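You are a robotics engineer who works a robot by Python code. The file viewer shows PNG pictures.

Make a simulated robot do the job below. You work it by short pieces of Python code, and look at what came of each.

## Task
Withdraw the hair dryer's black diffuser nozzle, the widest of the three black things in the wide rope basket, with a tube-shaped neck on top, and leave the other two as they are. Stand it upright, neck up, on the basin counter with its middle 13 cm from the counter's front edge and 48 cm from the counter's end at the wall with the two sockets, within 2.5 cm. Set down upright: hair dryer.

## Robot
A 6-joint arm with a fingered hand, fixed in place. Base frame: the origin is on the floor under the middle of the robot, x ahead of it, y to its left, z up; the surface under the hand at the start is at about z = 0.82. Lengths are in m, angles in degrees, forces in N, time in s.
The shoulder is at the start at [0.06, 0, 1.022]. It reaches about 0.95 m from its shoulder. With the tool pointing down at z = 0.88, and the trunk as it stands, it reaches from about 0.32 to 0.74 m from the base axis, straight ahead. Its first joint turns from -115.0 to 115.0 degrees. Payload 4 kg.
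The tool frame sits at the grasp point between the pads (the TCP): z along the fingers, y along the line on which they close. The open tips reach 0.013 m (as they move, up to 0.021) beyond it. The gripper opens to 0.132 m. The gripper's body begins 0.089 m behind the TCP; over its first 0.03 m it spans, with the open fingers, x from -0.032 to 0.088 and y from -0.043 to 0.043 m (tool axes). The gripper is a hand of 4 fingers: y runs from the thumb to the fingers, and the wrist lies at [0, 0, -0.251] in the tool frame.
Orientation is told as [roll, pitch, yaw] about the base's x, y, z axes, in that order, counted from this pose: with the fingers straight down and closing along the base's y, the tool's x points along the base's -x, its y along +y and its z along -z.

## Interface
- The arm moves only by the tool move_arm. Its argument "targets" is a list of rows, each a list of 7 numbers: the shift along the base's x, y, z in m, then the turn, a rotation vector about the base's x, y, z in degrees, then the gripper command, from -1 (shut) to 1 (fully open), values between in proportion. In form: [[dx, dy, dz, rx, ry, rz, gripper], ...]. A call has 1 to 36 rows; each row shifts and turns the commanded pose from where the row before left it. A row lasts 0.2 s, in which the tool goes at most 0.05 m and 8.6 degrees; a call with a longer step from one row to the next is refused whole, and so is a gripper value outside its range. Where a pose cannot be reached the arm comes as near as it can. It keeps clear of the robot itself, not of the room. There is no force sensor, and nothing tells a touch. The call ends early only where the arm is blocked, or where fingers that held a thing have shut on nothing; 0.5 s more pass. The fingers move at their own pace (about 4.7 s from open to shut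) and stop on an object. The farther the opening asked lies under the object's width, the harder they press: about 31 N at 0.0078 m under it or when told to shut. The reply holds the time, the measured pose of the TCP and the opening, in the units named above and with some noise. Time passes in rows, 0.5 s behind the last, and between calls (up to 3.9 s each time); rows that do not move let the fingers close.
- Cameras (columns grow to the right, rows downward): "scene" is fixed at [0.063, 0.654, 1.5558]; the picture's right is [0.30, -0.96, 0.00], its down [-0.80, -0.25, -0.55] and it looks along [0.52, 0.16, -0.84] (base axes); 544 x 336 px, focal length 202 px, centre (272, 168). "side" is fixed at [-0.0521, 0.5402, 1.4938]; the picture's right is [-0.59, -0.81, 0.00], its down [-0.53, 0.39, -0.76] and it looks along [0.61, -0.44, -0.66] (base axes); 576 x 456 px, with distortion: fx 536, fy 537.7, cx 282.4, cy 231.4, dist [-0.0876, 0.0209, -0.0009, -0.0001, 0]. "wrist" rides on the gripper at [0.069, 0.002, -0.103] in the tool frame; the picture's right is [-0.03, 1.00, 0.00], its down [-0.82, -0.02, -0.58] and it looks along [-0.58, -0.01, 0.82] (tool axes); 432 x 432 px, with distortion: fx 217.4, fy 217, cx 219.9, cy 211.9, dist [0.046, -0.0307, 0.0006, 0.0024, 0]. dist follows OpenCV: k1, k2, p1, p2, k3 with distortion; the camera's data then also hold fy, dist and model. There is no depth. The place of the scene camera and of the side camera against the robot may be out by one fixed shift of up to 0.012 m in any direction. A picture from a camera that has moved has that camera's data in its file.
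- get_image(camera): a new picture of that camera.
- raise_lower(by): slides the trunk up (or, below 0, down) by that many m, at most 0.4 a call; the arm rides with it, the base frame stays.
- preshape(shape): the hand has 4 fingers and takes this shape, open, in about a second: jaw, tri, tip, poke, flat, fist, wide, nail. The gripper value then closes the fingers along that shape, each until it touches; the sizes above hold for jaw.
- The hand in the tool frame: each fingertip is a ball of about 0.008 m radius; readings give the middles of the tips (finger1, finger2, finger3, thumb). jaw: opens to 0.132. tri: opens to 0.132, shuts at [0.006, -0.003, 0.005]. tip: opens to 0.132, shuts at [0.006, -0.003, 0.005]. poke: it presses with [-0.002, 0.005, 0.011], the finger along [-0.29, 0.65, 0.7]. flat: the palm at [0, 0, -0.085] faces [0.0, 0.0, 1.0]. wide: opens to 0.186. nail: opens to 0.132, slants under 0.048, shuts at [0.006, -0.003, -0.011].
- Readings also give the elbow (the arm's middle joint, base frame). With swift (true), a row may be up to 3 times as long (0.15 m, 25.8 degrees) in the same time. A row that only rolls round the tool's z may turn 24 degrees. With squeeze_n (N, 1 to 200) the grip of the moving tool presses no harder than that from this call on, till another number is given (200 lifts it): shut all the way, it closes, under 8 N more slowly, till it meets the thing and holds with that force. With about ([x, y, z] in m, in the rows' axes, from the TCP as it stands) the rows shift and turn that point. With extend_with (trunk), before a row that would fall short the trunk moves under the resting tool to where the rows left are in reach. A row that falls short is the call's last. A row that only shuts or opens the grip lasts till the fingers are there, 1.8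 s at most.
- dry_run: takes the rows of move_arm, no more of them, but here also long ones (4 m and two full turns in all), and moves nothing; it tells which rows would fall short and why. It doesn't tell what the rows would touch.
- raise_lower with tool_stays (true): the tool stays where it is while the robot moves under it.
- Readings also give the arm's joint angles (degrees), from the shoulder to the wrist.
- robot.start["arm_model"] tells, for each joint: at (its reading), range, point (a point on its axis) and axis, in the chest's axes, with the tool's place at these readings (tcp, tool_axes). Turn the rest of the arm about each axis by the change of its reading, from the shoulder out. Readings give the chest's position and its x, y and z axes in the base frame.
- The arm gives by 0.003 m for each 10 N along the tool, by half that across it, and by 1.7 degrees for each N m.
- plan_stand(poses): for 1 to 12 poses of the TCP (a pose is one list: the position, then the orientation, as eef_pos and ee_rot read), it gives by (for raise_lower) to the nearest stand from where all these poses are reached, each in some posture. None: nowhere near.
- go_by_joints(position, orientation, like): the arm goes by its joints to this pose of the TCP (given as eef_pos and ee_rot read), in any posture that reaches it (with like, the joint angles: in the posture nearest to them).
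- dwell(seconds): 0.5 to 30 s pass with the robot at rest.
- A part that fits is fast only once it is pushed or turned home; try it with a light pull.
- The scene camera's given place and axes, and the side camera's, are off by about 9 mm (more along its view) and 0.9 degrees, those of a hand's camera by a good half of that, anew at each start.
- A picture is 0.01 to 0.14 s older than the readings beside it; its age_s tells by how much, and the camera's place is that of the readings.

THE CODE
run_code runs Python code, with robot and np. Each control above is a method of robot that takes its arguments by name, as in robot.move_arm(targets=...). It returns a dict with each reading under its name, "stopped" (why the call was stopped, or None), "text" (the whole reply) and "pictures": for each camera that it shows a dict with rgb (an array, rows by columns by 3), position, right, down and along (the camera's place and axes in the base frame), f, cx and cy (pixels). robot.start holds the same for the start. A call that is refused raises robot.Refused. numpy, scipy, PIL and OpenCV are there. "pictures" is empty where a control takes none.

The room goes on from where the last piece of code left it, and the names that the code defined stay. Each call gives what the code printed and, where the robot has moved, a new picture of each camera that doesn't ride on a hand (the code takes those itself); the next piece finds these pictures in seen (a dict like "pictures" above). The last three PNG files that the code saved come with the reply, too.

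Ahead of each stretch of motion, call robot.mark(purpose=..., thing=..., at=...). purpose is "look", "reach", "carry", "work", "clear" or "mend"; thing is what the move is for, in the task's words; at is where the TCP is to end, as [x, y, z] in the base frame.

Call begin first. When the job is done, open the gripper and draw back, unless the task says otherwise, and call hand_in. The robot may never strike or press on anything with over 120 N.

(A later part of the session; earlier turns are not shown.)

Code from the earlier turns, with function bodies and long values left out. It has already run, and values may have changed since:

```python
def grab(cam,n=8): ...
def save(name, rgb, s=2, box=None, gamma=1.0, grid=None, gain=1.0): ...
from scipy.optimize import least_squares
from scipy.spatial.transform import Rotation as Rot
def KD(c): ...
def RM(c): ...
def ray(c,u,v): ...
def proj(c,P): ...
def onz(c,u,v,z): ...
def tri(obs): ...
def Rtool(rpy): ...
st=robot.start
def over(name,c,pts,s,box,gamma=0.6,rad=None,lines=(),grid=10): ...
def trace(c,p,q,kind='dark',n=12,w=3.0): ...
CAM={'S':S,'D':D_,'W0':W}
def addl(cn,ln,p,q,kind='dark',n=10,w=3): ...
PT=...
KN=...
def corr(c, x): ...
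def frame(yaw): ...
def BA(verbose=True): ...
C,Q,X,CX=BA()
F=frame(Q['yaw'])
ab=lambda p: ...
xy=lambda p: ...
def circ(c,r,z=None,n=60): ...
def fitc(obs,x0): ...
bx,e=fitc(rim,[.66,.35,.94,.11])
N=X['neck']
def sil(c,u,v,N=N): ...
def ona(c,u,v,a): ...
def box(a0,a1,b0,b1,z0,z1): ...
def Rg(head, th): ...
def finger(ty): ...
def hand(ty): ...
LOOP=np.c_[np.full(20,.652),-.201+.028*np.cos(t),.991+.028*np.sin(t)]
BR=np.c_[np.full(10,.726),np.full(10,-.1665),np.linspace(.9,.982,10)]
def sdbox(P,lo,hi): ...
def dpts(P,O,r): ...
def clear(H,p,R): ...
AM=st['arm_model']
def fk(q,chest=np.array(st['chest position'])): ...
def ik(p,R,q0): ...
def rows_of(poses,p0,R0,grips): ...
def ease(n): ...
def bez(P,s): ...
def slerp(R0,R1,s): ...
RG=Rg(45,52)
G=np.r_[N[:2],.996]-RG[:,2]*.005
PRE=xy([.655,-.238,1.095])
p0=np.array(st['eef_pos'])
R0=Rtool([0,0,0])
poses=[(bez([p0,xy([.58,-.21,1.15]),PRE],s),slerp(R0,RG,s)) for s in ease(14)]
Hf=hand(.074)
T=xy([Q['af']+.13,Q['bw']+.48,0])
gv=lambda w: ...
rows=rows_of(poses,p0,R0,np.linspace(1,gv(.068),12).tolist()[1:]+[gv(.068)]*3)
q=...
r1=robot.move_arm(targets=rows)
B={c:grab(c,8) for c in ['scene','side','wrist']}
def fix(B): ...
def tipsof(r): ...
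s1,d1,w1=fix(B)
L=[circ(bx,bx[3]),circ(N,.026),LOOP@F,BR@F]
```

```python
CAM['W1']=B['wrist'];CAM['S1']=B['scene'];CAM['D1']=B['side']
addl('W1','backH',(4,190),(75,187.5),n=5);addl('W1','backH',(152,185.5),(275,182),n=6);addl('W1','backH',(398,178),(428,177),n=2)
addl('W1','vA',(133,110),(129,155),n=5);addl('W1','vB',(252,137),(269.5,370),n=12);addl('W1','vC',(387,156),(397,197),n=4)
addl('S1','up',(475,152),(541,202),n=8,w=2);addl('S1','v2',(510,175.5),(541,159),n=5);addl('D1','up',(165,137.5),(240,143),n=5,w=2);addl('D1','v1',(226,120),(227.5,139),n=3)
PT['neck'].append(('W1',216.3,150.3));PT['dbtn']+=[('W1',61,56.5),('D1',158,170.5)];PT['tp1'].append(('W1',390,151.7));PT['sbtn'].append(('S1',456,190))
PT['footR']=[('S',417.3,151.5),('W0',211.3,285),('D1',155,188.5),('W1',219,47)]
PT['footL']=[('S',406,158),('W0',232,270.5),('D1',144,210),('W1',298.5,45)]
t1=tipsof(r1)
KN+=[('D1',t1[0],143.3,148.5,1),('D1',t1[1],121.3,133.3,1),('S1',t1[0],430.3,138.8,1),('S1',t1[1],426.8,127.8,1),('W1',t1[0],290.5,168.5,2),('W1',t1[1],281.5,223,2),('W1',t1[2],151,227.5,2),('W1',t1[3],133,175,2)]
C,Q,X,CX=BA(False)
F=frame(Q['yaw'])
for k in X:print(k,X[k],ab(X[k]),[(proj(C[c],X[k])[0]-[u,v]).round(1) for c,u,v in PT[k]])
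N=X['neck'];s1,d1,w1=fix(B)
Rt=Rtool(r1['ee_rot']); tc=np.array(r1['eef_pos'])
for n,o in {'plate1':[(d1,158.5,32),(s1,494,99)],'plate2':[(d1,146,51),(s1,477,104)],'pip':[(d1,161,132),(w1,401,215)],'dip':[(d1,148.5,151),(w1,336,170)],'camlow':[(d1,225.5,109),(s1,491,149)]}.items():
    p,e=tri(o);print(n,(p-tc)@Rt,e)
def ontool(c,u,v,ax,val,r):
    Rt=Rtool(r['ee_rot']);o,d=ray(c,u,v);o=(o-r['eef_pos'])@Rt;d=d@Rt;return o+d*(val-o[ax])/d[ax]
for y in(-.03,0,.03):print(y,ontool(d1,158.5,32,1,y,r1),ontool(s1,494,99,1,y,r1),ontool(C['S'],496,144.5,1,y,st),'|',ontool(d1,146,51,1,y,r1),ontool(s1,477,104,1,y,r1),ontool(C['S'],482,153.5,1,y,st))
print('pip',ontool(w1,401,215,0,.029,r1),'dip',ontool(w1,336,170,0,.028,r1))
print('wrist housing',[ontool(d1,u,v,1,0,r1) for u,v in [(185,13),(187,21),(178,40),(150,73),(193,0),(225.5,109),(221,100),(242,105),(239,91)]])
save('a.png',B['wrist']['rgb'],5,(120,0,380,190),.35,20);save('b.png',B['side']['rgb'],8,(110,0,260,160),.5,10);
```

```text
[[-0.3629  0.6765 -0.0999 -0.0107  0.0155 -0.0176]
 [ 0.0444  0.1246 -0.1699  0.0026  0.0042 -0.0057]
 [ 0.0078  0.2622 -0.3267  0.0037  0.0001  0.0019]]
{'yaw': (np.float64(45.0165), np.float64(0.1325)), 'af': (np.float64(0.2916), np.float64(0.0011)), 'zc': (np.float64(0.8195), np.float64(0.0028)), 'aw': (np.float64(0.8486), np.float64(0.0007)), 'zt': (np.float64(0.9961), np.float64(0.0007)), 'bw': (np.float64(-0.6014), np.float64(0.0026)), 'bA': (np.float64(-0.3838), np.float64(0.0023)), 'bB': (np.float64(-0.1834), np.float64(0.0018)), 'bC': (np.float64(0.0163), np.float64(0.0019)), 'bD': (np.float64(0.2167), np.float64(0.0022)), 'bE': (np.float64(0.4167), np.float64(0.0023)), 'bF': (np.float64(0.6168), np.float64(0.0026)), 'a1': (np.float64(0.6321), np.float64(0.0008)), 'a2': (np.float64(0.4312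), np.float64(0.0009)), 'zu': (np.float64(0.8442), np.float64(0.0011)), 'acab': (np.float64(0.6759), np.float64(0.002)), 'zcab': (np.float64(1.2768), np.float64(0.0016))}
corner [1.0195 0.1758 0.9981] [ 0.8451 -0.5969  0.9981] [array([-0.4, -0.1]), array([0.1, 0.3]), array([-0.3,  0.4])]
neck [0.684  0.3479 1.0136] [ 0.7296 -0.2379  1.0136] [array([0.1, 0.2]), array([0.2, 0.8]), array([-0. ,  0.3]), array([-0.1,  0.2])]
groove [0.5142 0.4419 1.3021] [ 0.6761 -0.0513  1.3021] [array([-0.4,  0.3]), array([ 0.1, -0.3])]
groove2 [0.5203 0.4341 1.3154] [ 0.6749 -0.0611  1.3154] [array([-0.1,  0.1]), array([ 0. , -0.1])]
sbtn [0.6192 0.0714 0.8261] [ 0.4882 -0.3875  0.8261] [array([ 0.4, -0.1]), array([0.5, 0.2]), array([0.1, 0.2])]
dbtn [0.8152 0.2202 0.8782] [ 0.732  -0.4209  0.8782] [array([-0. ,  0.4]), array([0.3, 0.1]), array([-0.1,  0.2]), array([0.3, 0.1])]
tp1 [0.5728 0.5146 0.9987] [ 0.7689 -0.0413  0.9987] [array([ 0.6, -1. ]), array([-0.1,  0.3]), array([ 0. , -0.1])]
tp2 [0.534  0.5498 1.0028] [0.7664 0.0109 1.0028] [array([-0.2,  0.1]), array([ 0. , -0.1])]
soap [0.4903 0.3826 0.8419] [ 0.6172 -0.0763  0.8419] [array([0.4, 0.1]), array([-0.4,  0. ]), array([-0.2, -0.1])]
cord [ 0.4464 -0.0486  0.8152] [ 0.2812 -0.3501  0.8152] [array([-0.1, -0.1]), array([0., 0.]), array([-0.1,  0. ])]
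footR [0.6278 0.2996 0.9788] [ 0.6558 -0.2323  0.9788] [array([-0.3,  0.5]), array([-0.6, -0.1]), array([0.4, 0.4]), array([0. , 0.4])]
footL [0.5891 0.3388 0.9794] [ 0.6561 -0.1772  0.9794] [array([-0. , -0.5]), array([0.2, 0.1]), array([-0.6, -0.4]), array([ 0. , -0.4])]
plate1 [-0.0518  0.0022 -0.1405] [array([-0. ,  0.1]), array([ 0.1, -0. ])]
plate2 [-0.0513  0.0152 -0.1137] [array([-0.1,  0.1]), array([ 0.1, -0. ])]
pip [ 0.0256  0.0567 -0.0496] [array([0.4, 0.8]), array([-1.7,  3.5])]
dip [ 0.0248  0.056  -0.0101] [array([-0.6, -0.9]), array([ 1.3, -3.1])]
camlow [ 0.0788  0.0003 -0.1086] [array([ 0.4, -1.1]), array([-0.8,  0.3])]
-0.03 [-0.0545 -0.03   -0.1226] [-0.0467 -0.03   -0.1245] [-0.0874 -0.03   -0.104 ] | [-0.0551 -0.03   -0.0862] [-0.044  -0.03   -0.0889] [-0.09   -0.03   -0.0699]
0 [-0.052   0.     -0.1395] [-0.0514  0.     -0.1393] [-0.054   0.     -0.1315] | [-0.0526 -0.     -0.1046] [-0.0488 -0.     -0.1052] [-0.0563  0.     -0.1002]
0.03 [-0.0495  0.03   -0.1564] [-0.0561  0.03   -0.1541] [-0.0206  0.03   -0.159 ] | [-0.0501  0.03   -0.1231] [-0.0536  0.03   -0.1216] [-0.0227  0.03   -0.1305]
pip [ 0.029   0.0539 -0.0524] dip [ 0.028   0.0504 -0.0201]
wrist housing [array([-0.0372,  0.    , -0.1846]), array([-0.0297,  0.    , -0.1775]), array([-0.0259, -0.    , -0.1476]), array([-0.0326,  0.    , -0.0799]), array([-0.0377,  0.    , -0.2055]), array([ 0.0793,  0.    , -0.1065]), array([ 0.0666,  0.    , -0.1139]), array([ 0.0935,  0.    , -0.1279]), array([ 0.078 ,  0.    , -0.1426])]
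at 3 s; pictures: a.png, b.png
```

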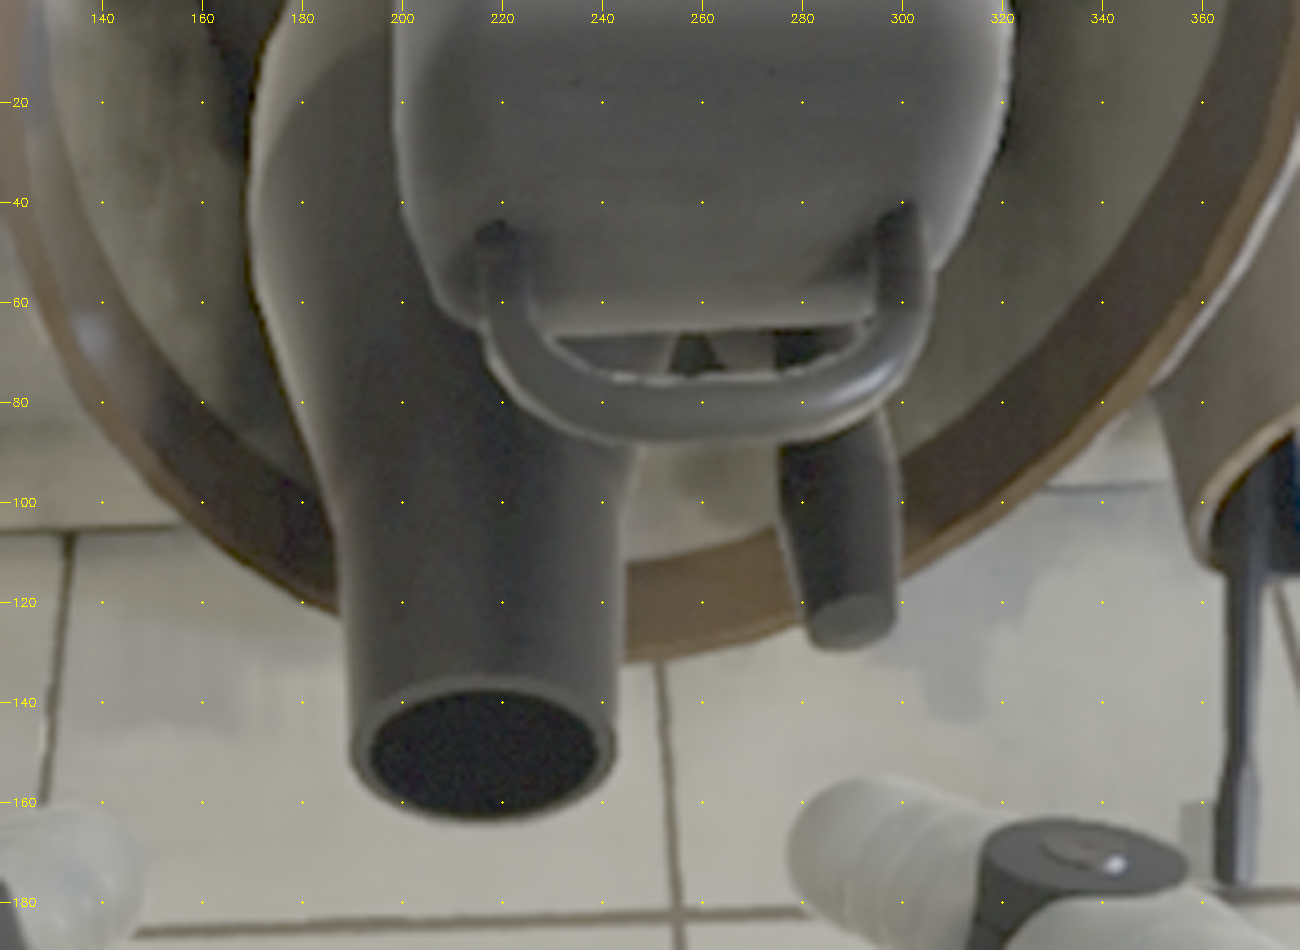

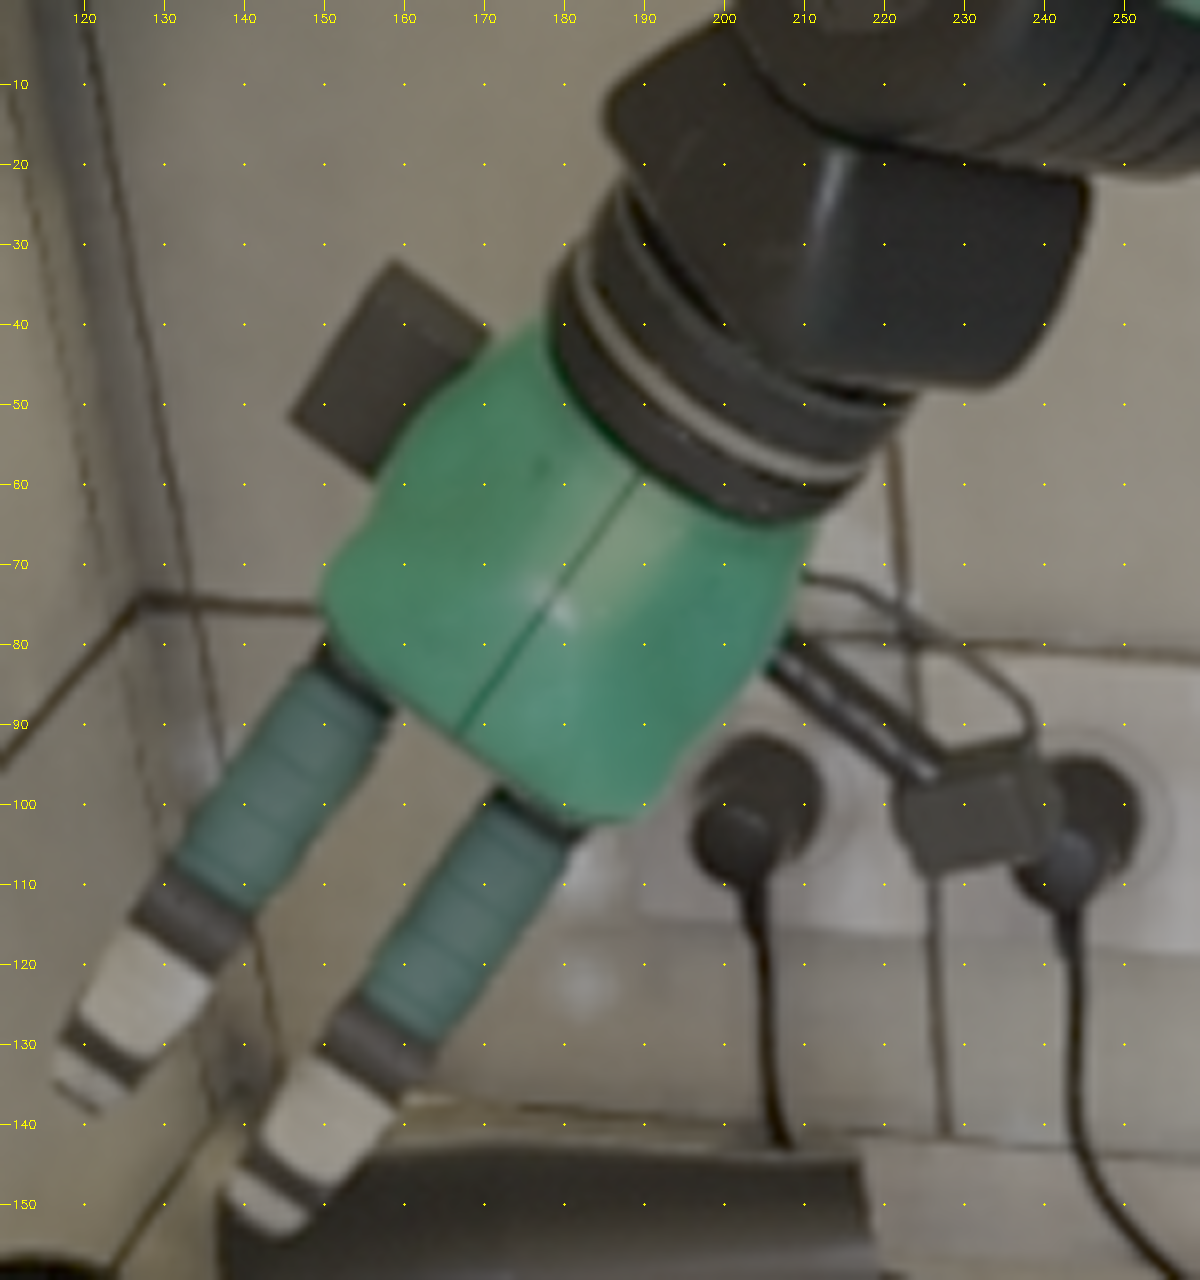

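```python
S2,D2,W2=C['S'],C['D'],C['W0']
rim=[(W2,238,228.5),(W2,210,233.5),(W2,190,247),(W2,182.5,265),(W2,190,287),(W2,215,300),(W2,260,297.5),(W2,284,280),(W2,288.5,258),(W2,270,235),
(D2,65,230),(D2,75,204),(D2,92,191),(D2,140,178),(D2,196,212),(D2,185,236),(D2,150,257),(D2,115,263),(D2,80,254),(w1,120,20),(w1,134,66),(w1,160,103),(w1,260,129),(w1,320,102),(w1,360,58),(w1,378,20)]
bx,e=fitc(rim,[.66,.35,.94,.11]);print('rim',bx,e,ab(bx[:3]))
bp,e=tri([(S2,389,143.5),(D2,97.5,205),(W2,265,289.5),(w1,289.7,123.8)]);print('brush',ab(bp),e)
lp=np.array([ona(w1,u,v,.656) for u,v in [(219,47),(220.5,58),(223,68),(230,76),(240,80.5),(250,81.5),(260,81.5),(270,81.3),(280,80.3),(290,76),(297,69),(300.5,58),(298.5,45)]]);print(lp)
print([sil(w1,*p,N=N) for p in [(189.5,150),(188.3,125),(186.5,103),(181,85),(175,70),(170.5,55),(169.5,40),(170.5,25),(173,10),(177,0)]])
print([sil(w1,*p,N=N) for p in [(243,149),(244.5,125),(244.5,103),(247,90),(253,70)]])
o,d=ray(w1,200,376.5);print('wall line',ona(w1,200,376.5,Q['aw']),ona(w1,200,403,Q['aw']))
LOOP=np.array([np.interp(np.linspace(0,12,40),np.arange(13),lp[:,i]) for i in range(3)]).T
BR=np.c_[np.full(10,ab(bp)[0]),np.full(10,ab(bp)[1]),np.linspace(.9,bp[2]-.006,10)]
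RIM=circ(ab(bx[:3]),bx[3],bx[2]-.002,120)
PROF=[(1.0136,.026),(.955,.029),(.93,.036),(.90,.047),(.88,.051),(.85,.052),(.828,.052)]
L=[circ(bx,bx[3]),LOOP@F,BR@F]+[circ(N,r,z) for z,r in PROF]+box(.634,.678,-.248,-.162,.83,.97)
over('a.png',w1,[N],5,(110,0,390,190),.35,lines=L,grid=20);over('b.png',d1,[N],6,(50,135,230,320),.4,lines=L)
```

```text
rim [0.6401 0.3466 0.9363 0.1083] 0.003021408707040818 [ 0.6976 -0.2077  0.9363]
brush [ 0.7268 -0.1652  0.9883] [array([0.7, 0.2]), array([-1. ,  0.7]), array([0.5, 0.1]), array([-0.7,  0. ])]
[[ 0.656  -0.2323  0.9782]
 [ 0.656  -0.2314  0.9883]
 [ 0.656  -0.2299  0.9973]
 [ 0.656  -0.2254  1.0044]
 [ 0.656  -0.2189  1.0086]
 [ 0.656  -0.2123  1.0098]
 [ 0.656  -0.2058  1.0102]
 [ 0.656  -0.1993  1.0104]
 [ 0.656  -0.1927  1.01  ]
 [ 0.656  -0.1859  1.0068]
 [ 0.656  -0.1808  1.0012]
 [ 0.656  -0.1773  0.9918]
 [ 0.656  -0.1773  0.9799]]
[(np.float64(0.0261), np.float64(1.015)), (np.float64(0.0278), np.float64(0.987)), (np.float64(0.0302), np.float64(0.961)), (np.float64(0.0364), np.float64(0.94)), (np.float64(0.0431), np.float64(0.923)), (np.float64(0.0486), np.float64(0.906)), (np.float64(0.0506), np.float64(0.886)), (np.float64(0.0506), np.float64(0.863)), (np.float64(0.049), np.float64(0.837)), (np.float64(0.0452), np.float64(0.816))]
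[(np.float64(0.0263), np.float64(1.015)), (np.float64(0.029), np.float64(0.988)), (np.float64(0.0303), np.float64(0.962)), (np.float64(0.0336), np.float64(0.946)), (np.float64(0.0412), np.float64(0.923))]
wall line [ 0.8486 -0.2663  1.2451] [ 0.8486 -0.2662  1.271 ]
at 3 s; pictures: a.png, b.png
```

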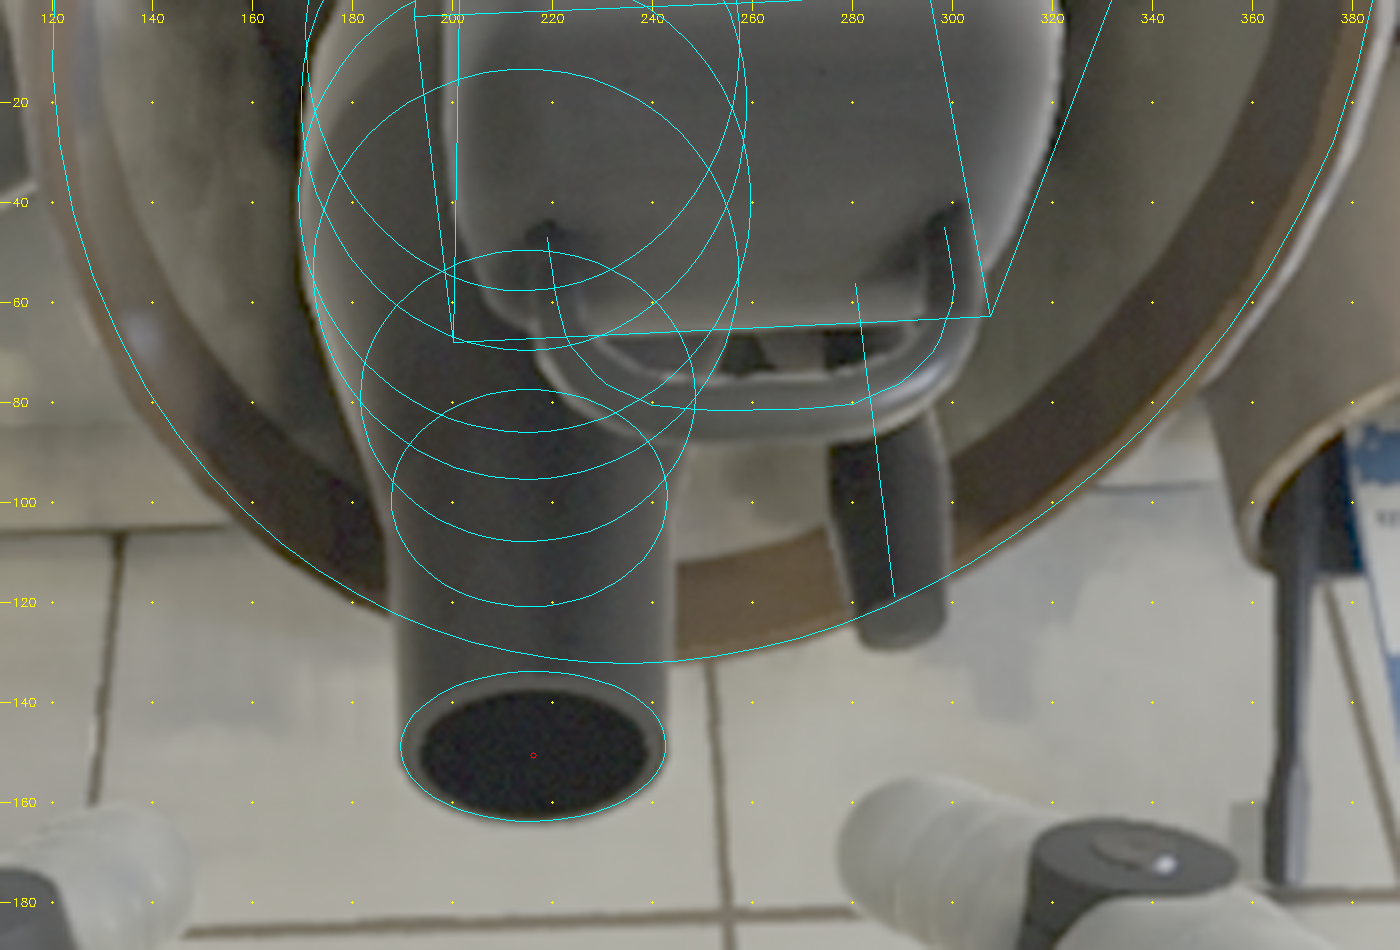

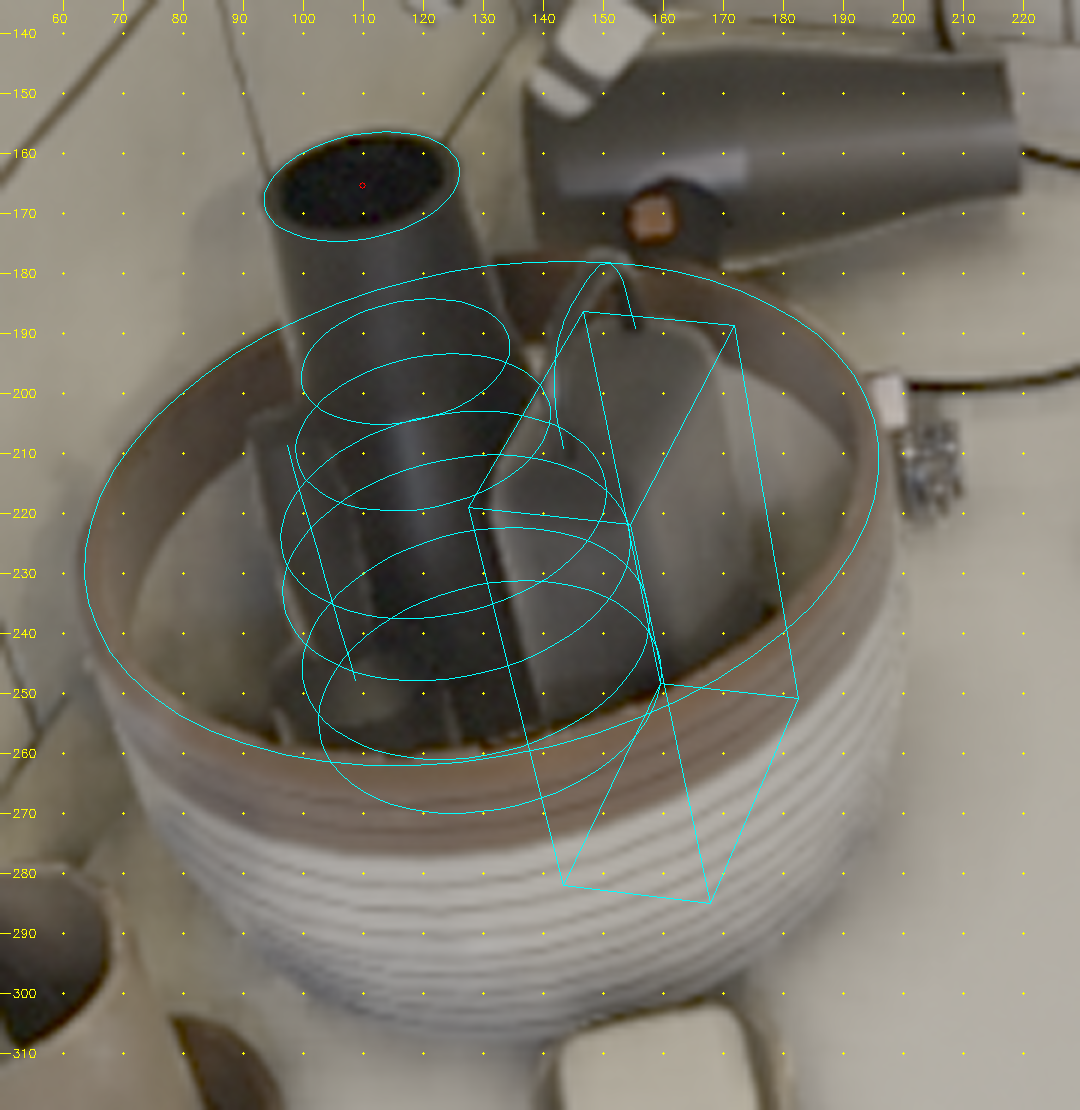

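```python
def hand(ty):
    # PIP stays put; the two outer links bend
    pip=np.array([.055,-.052]);dip=np.array([np.interp(ty,[.03,.041,.074],[.045,.0505,.069]),-.02])
    J=np.array([[.030,-.089],pip,dip,[ty,.005]]);P=[];rr=[.013,.012,.0105,.0085]
    for sx in(-.018,.018):
        for sy in(-1,1):
            for i in range(3):
                for t in np.linspace(0,1,6):
                    p=J[i]*(1-t)+J[i+1]*t;P.append([sx,sy*p[0],p[1],rr[i]*(1-t)+rr[i+1]*t])
    for x in np.linspace(-.025,.025,4):
        for y in np.linspace(-.036,.036,7):
            for z in np.linspace(-.095,-.135,4):P.append([x,y,z,.01])
    for x in np.linspace(.04,.083,6):
        for y in np.linspace(-.012,.012,4):
            for z in np.linspace(-.105,-.135,4):P.append([x,y,z,.005])
    for z in np.linspace(-.103,-.14,6):
        for y in(-.01,0,.01):P.append([-.051,y,z,.002])
    for z in np.linspace(-.14,-.18,5):P.append([0,0,z,.032])
    for z in np.linspace(-.21,-.26,5):P.append([0,0,z,.05])
    return np.array(P)
def clear(H,p,R):
    P=(H[:,:3]@R.T+p)@F.T;r=H[:,3]
    return {k:int(round(1000*(v-r).min())) for k,v in dict(pouch=sdbox(P,[.644,-.238,.83],[.668,-.172,.969])-.01,loop=dpts(P,LOOP,.004),brush=dpts(P,BR,.011),rim=dpts(P,RIM,.005),cab=sdbox(P,[.674,-.6,1.272],[.9,1,2]),knob=dpts(P,np.array([[.657,-.185,1.346],[.657,-.307,1.347]]),.016)).items()}
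Ho,Hc=hand(.041),hand(.033)
for th in(42,45,48,52):
  for hd in(35,40,45):
    R=Rg(hd,th);g=np.r_[N[:2],.990]-R[:,2]*.005
    c=clear(Hc,g+[0.004,0,.135],R)
    print(th,hd,clear(Ho,g,R),'lift',c['cab'],c['knob'])
```

```text
42 35 {'pouch': 24, 'loop': 7, 'brush': 5, 'rim': 44, 'cab': 121, 'knob': 151} lift 15 50
42 40 {'pouch': 21, 'loop': 4, 'brush': 9, 'rim': 42, 'cab': 122, 'knob': 154} lift 17 55
42 45 {'pouch': 18, 'loop': 0, 'brush': 12, 'rim': 41, 'cab': 122, 'knob': 158} lift 17 61
45 35 {'pouch': 26, 'loop': 11, 'brush': 6, 'rim': 44, 'cab': 108, 'knob': 137} lift 8 40
45 40 {'pouch': 23, 'loop': 7, 'brush': 9, 'rim': 43, 'cab': 110, 'knob': 141} lift 9 45
45 45 {'pouch': 20, 'loop': 4, 'brush': 12, 'rim': 42, 'cab': 110, 'knob': 145} lift 10 51
48 35 {'pouch': 28, 'loop': 15, 'brush': 6, 'rim': 45, 'cab': 96, 'knob': 124} lift 3 29
48 40 {'pouch': 25, 'loop': 11, 'brush': 9, 'rim': 44, 'cab': 97, 'knob': 128} lift 3 35
48 45 {'pouch': 21, 'loop': 8, 'brush': 13, 'rim': 42, 'cab': 97, 'knob': 132} lift 3 41
52 35 {'pouch': 30, 'loop': 20, 'brush': 6, 'rim': 46, 'cab': 78, 'knob': 107} lift -1 15
52 40 {'pouch': 27, 'loop': 16, 'brush': 10, 'rim': 44, 'cab': 79, 'knob': 111} lift -1 22
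52 45 {'pouch': 23, 'loop': 12, 'brush': 13, 'rim': 43, 'cab': 80, 'knob': 115} lift -1 29
at 3 s; pictures: none, as the robot has not moved
```

```python
cur=(PRE.copy(),RG.copy())
RG=Rg(39,47);G=np.r_[N[:2],.991]-RG[:,2]*.005
poses=[(bez([cur[0],G+xy([-.018,0,.045]),G],s),slerp(cur[1],RG,s)) for s in ease(11)]
ok=True
for p,R in poses:
    c=clear(Ho,p,R);print(ab(p),c);ok&=min(c.values())>=8
def go(poses,grips,**k):
    global cur
    r=robot.move_arm(targets=rows_of(poses,cur[0],cur[1],grips),**k);cur=poses[-1];print(r['text']);print('aim',cur[0]);return r
def look(r,n=6):
    global B,s1,d1,w1
    B={c:grab(c,n) for c in ['scene','side','wrist']};s1,d1,w1=fix(B)
if ok:
    robot.mark(purpose='reach',thing="hair dryer's black diffuser nozzle",at=[float(v) for v in G])
    r2=go(poses,gv(.068));look(r2)
    L=[circ(N,.026),LOOP@F,BR@F]
    over('b.png',d1,tipsof(r2),6,(50,80,250,280),.45,rad=.008,lines=L,grid=20);over('c.png',w1,tipsof(r2),3,None,.5,rad=.008,lines=L,grid=20)
```

```text
[ 0.6584 -0.2368  1.0919] {'pouch': 89, 'loop': 55, 'brush': 108, 'rim': 131, 'cab': 70, 'knob': 98}
[ 0.6652 -0.2369  1.0846] {'pouch': 82, 'loop': 47, 'brush': 98, 'rim': 124, 'cab': 70, 'knob': 98}
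[ 0.6754 -0.2371  1.073 ] {'pouch': 70, 'loop': 36, 'brush': 82, 'rim': 114, 'cab': 73, 'knob': 99}
[ 0.6858 -0.2372  1.0605] {'pouch': 58, 'loop': 28, 'brush': 67, 'rim': 103, 'cab': 79, 'knob': 101}
[ 0.6952 -0.2373  1.0483] {'pouch': 48, 'loop': 25, 'brush': 52, 'rim': 92, 'cab': 81, 'knob': 103}
[ 0.7036 -0.2374  1.0363] {'pouch': 40, 'loop': 24, 'brush': 39, 'rim': 81, 'cab': 82, 'knob': 106}
[ 0.711  -0.2375  1.0247] {'pouch': 35, 'loop': 22, 'brush': 27, 'rim': 71, 'cab': 85, 'knob': 111}
[ 0.7175 -0.2375  1.0133] {'pouch': 32, 'loop': 20, 'brush': 18, 'rim': 60, 'cab': 90, 'knob': 117}
[ 0.7225 -0.2376  1.0033] {'pouch': 29, 'loop': 16, 'brush': 13, 'rim': 52, 'cab': 95, 'knob': 124}
[ 0.7252 -0.2376  0.9972] {'pouch': 26, 'loop': 13, 'brush': 10, 'rim': 46, 'cab': 99, 'knob': 129}
[ 0.7262 -0.2376  0.9947] {'pouch': 25, 'loop': 11, 'brush': 9, 'rim': 44, 'cab': 100, 'knob': 131}
time_s: 6.0
eef_pos: [0.6829, 0.3468, 0.9932]
ee_rot: [0.1, -43.3, 39.2]
gripper_width: 0.0668
shape: jaw
fingertips: [[0.0181, 0.0408, 0.0048], [-0.0176, 0.0406, 0.0051], [-0.0184, -0.0409, 0.0054], [0.0177, -0.0423, 0.0047]]
joint angles: [-25.9, 38.1, 0.0, 84.3, 31.8, 17.7, -130.4]
elbow: [0.303, 0.1164, 1.3069]
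joints allow a turn about the tool's z of: [300.0, -40.0]
trunk travel left (down, up): [-0.729, 0.261]
chest position: [-0.0009, 0.0005, 1.0215]
chest axes: [[1.0, 0.0, 0.0], [0.0, 1.0, 0.0001], [0.0, -0.0001, 1.0]]
aim [0.6814 0.3457 0.9947]
at 6 s; pictures: scene, side, b.png, c.png
```

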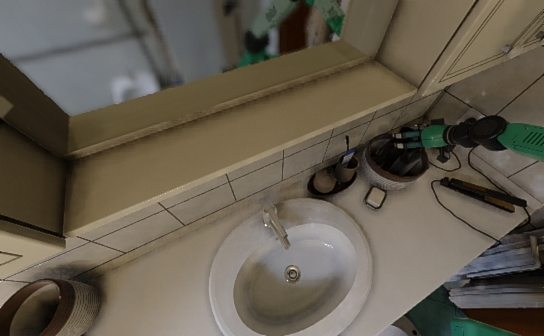

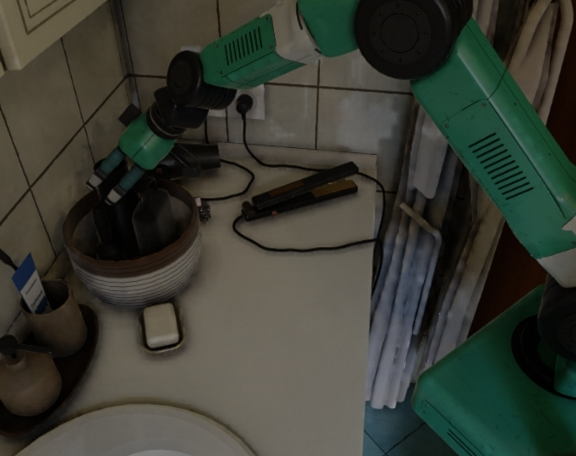

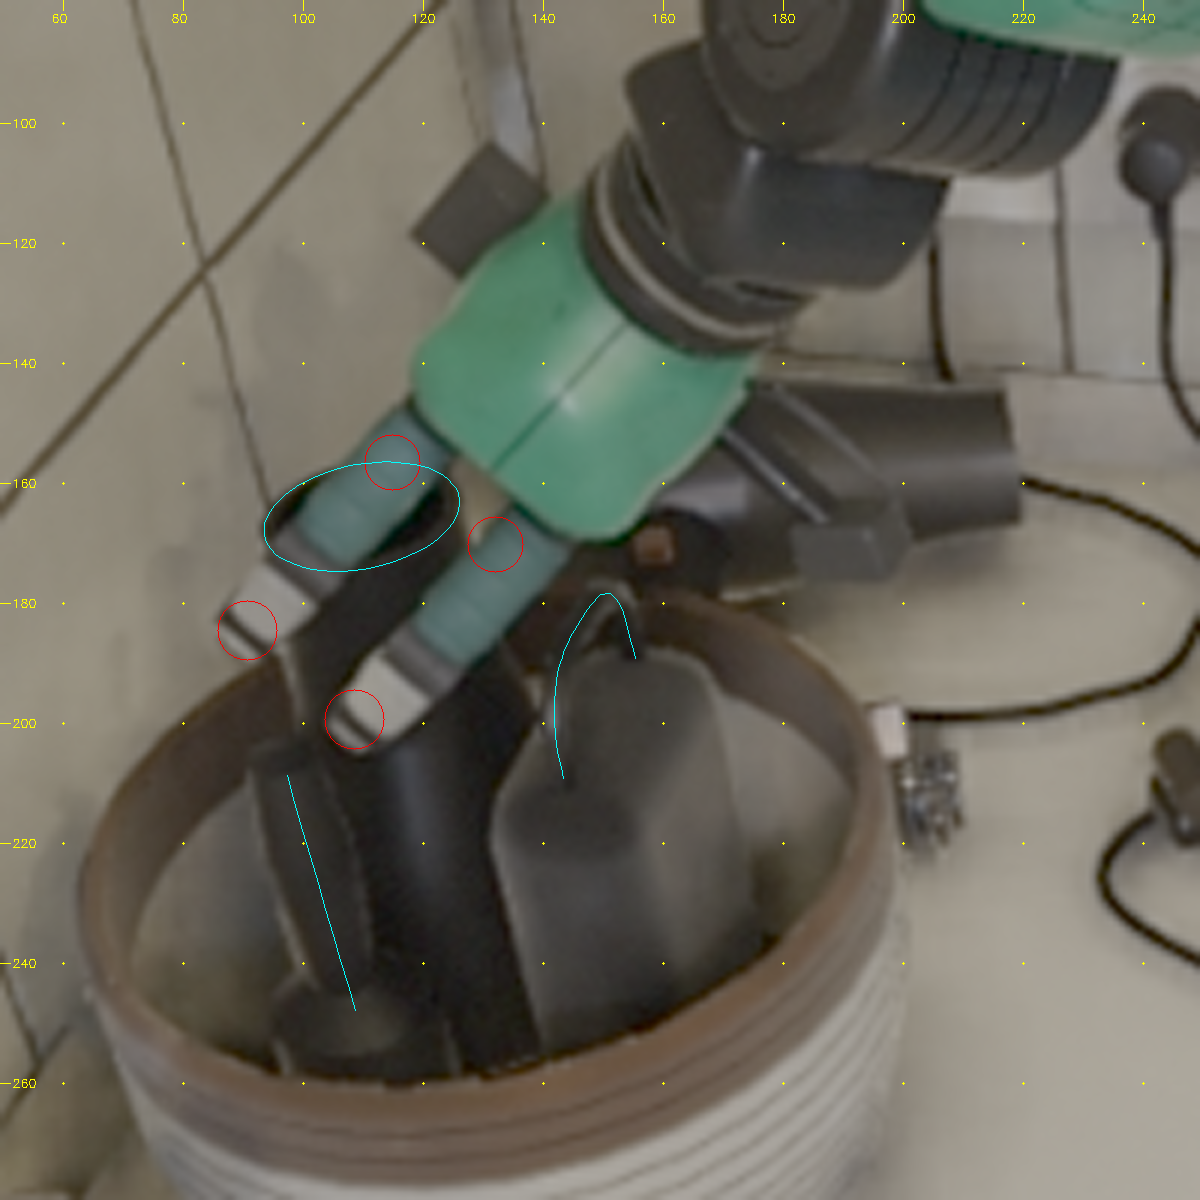

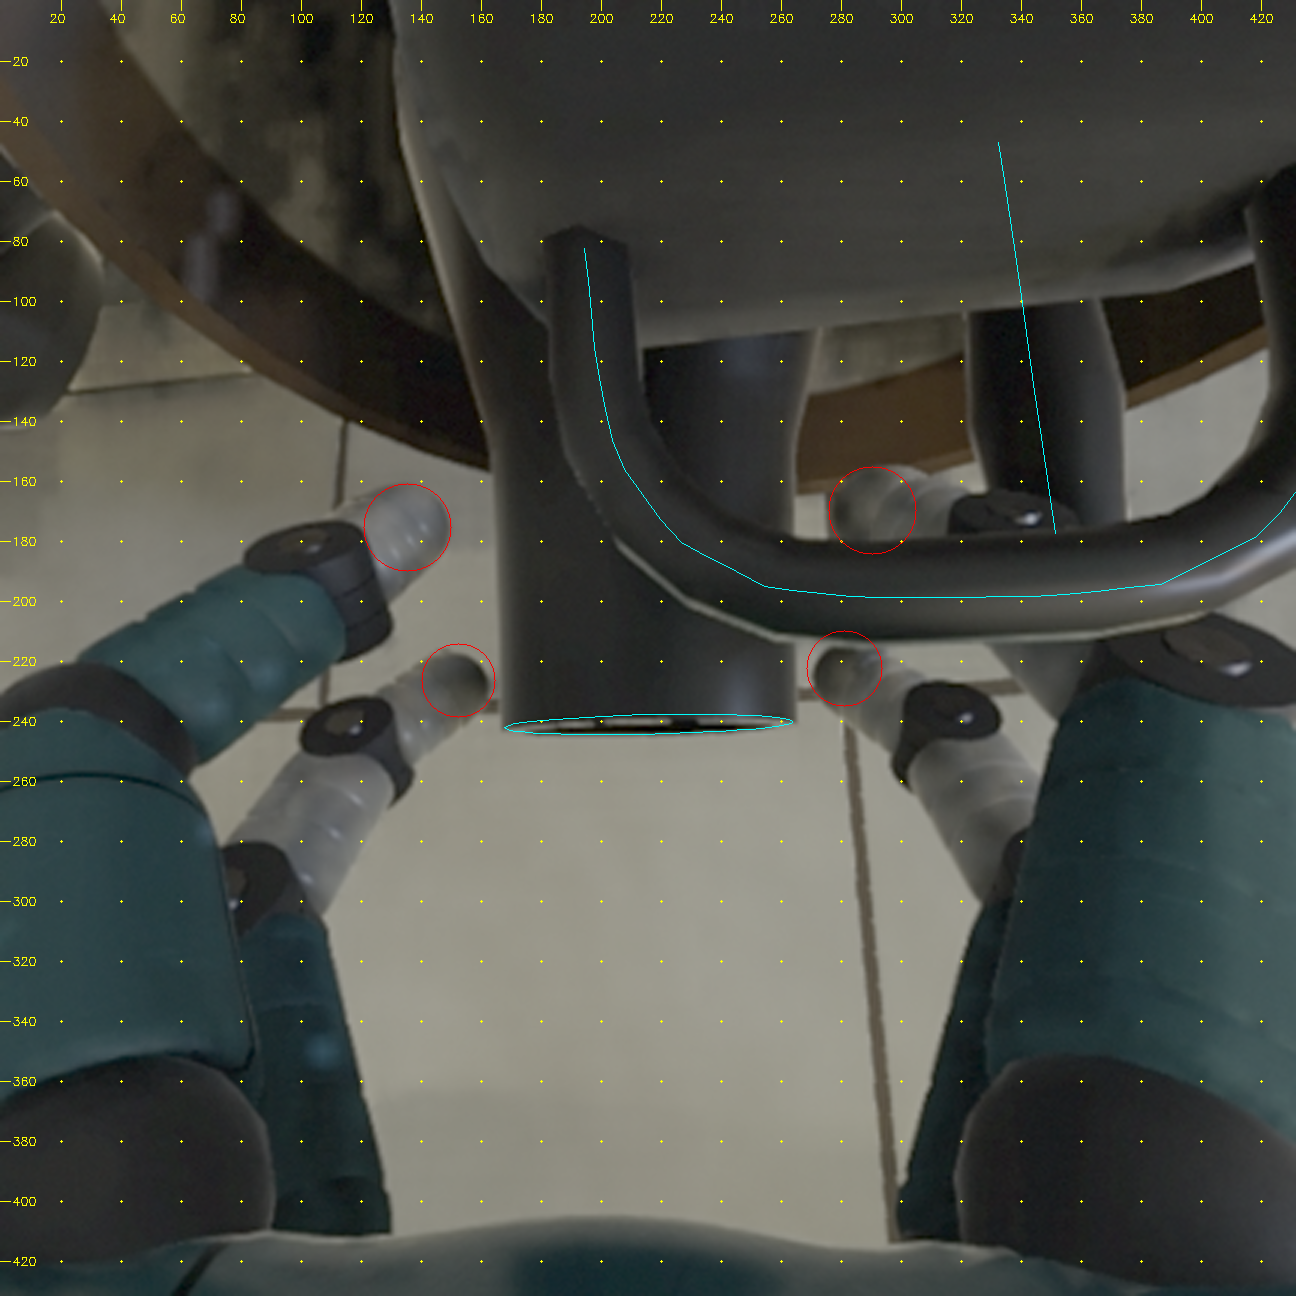

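```python
r3=go([cur,cur],-1,squeeze_n=15);look(r3)
over('b.png',d1,tipsof(r3),6,(50,80,250,280),.45,rad=.008,lines=L,grid=20);over('c.png',w1,tipsof(r3),3,None,.5,rad=.008,lines=L,grid=20)
```

```text
time_s: 7.5
eef_pos: [0.6826, 0.3464, 0.9931]
ee_rot: [0.1, -43.1, 39.1]
gripper_width: 0.0486
shape: jaw
fingertips: [[0.0176, 0.0318, 0.0047], [-0.0178, 0.0334, 0.0045], [-0.0186, -0.032, 0.005], [0.0193, -0.0306, 0.0049]]
joint angles: [-25.8, 38.1, 0.0, 84.2, 31.4, 18.0, -130.0]
elbow: [0.303, 0.1164, 1.3069]
joints allow a turn about the tool's z of: [300.0, -40.0]
trunk travel left (down, up): [-0.729, 0.261]
chest position: [-0.0009, 0.0006, 1.0215]
chest axes: [[1.0, 0.0, 0.0], [0.0, 1.0, 0.0], [0.0, 0.0, 1.0]]
aim [0.6814 0.3457 0.9947]
at 7 s; pictures: scene, side, b.png, c.png
```

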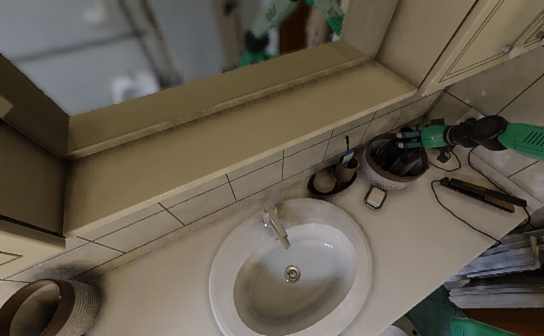

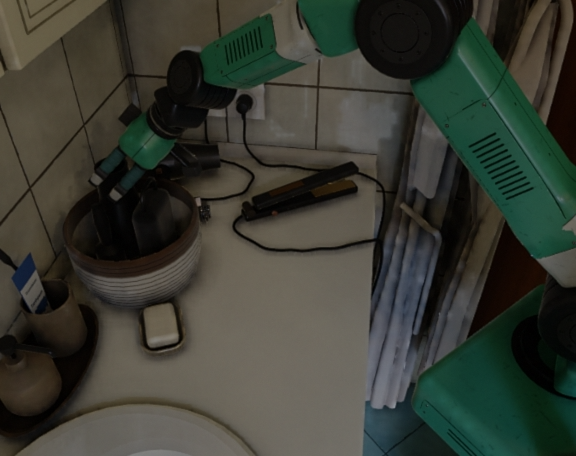

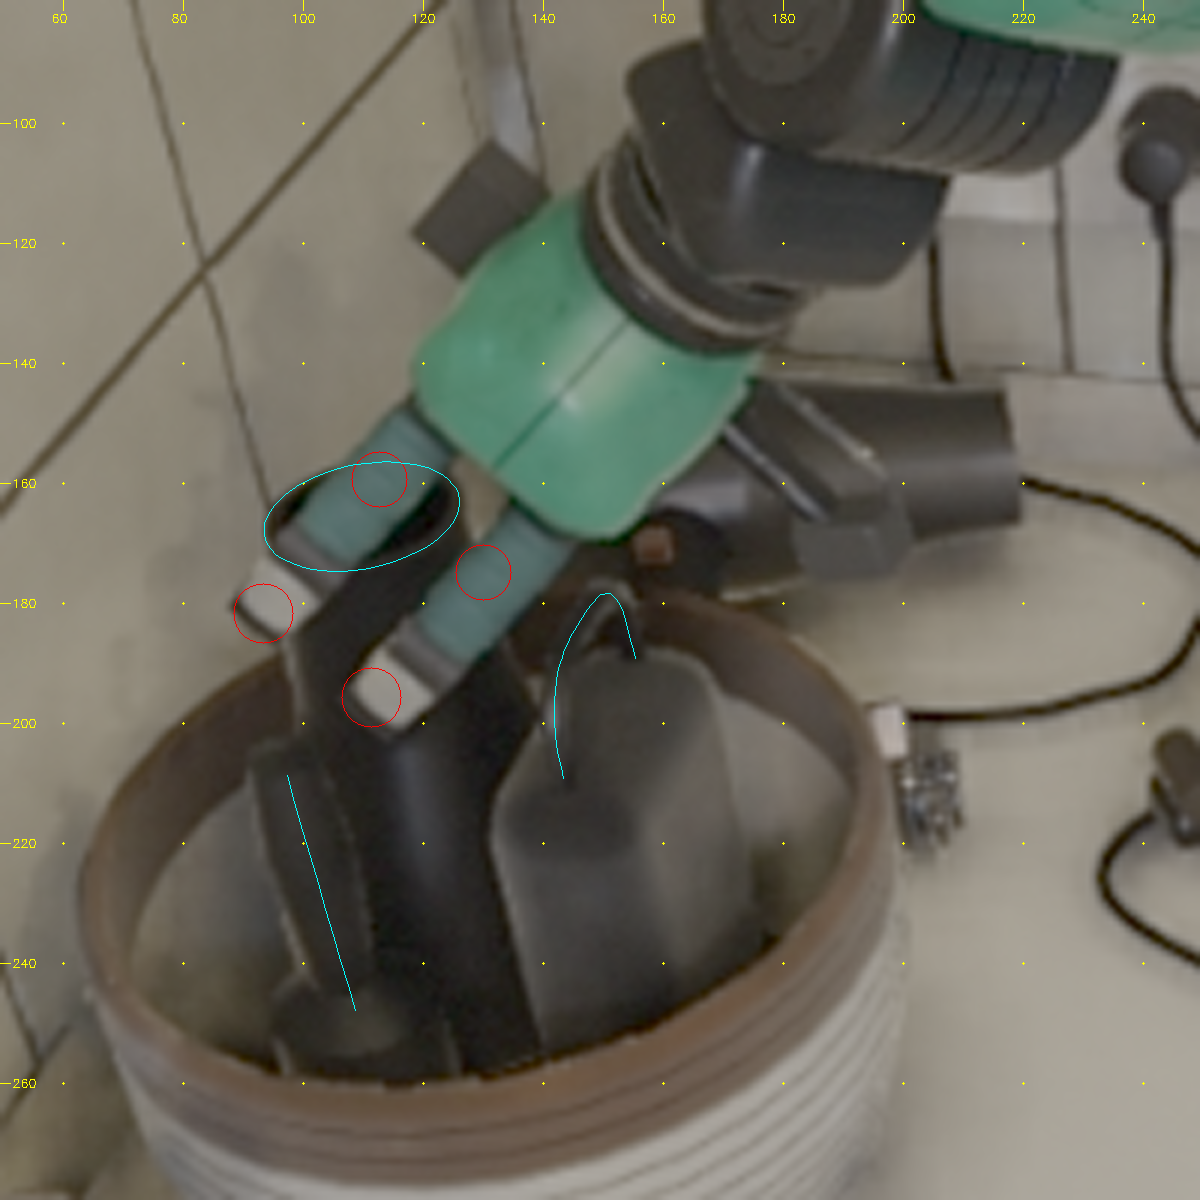

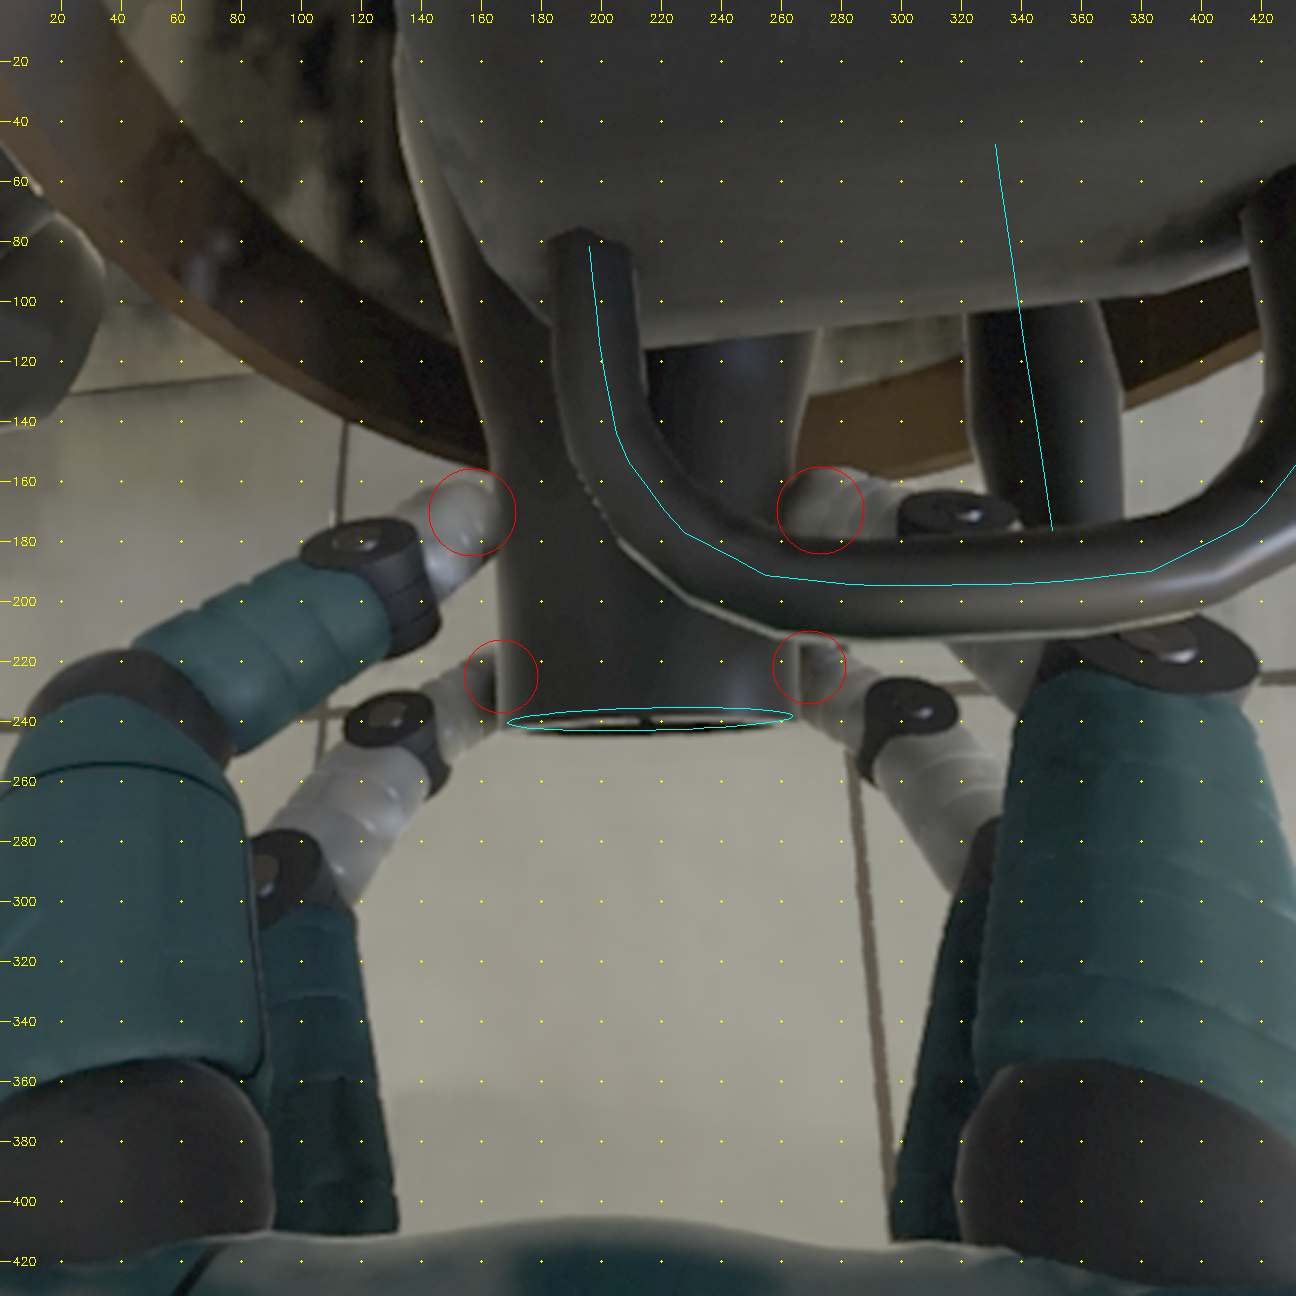

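```python
WG=w1
Rg0=Rtool(r3['ee_rot']);pg0=np.array(r3['eef_pos'])
T=xy([Q['af']+.13,Q['bw']+.48,0]);print(T)
robot.mark(purpose='carry',thing="hair dryer's black diffuser nozzle",at=[float(T[0]),float(T[1]),0.985])
poses=[(G+xy([.002*s,-.002*s,.085*s]),RG) for s in ease(11)]
r4=go(poses,-1);look(r4,3)
PROF=[(1.0136,.026),(.96,.030),(.94,.035),(.906,.047),(.886,.050),(.863,.050),(.837,.048)]
def held(r,P): return ((P-pg0)@Rg0)@Rtool(r['ee_rot']).T+r['eef_pos']
def model(r): return [held(r,circ(N,rr,z)) for z,rr in PROF]+[LOOP@F,BR@F]
over('b.png',d1,[],5,(30,50,270,310),.45,lines=model(r4),grid=20);over('c.png',w1,tipsof(r4),3,None,.5,rad=.008,lines=model(r4)[:5],grid=20)
```

```text
[0.3839 0.2124 0.    ]
time_s: 10.0
eef_pos: [0.685, 0.3465, 1.0796]
ee_rot: [0.2, -43.2, 39.1]
gripper_width: 0.0487
shape: jaw
fingertips: [[0.0176, 0.0318, 0.0047], [-0.0178, 0.0334, 0.0045], [-0.0186, -0.032, 0.005], [0.0193, -0.0306, 0.0049]]
joint angles: [-25.8, 34.2, 0.0, 74.4, 18.6, 30.3, -116.1]
elbow: [0.2822, 0.1087, 1.3229]
joints allow a turn about the tool's z of: [280.0, -50.0]
trunk travel left (down, up): [-0.729, 0.261]
chest position: [-0.0008, 0.0006, 1.0215]
chest axes: [[1.0, 0.0, -0.0001], [0.0, 1.0, 0.0], [0.0001, 0.0, 1.0]]
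aim [0.6842 0.3457 1.0797]
at 10 s; pictures: scene, side, b.png, c.png
```

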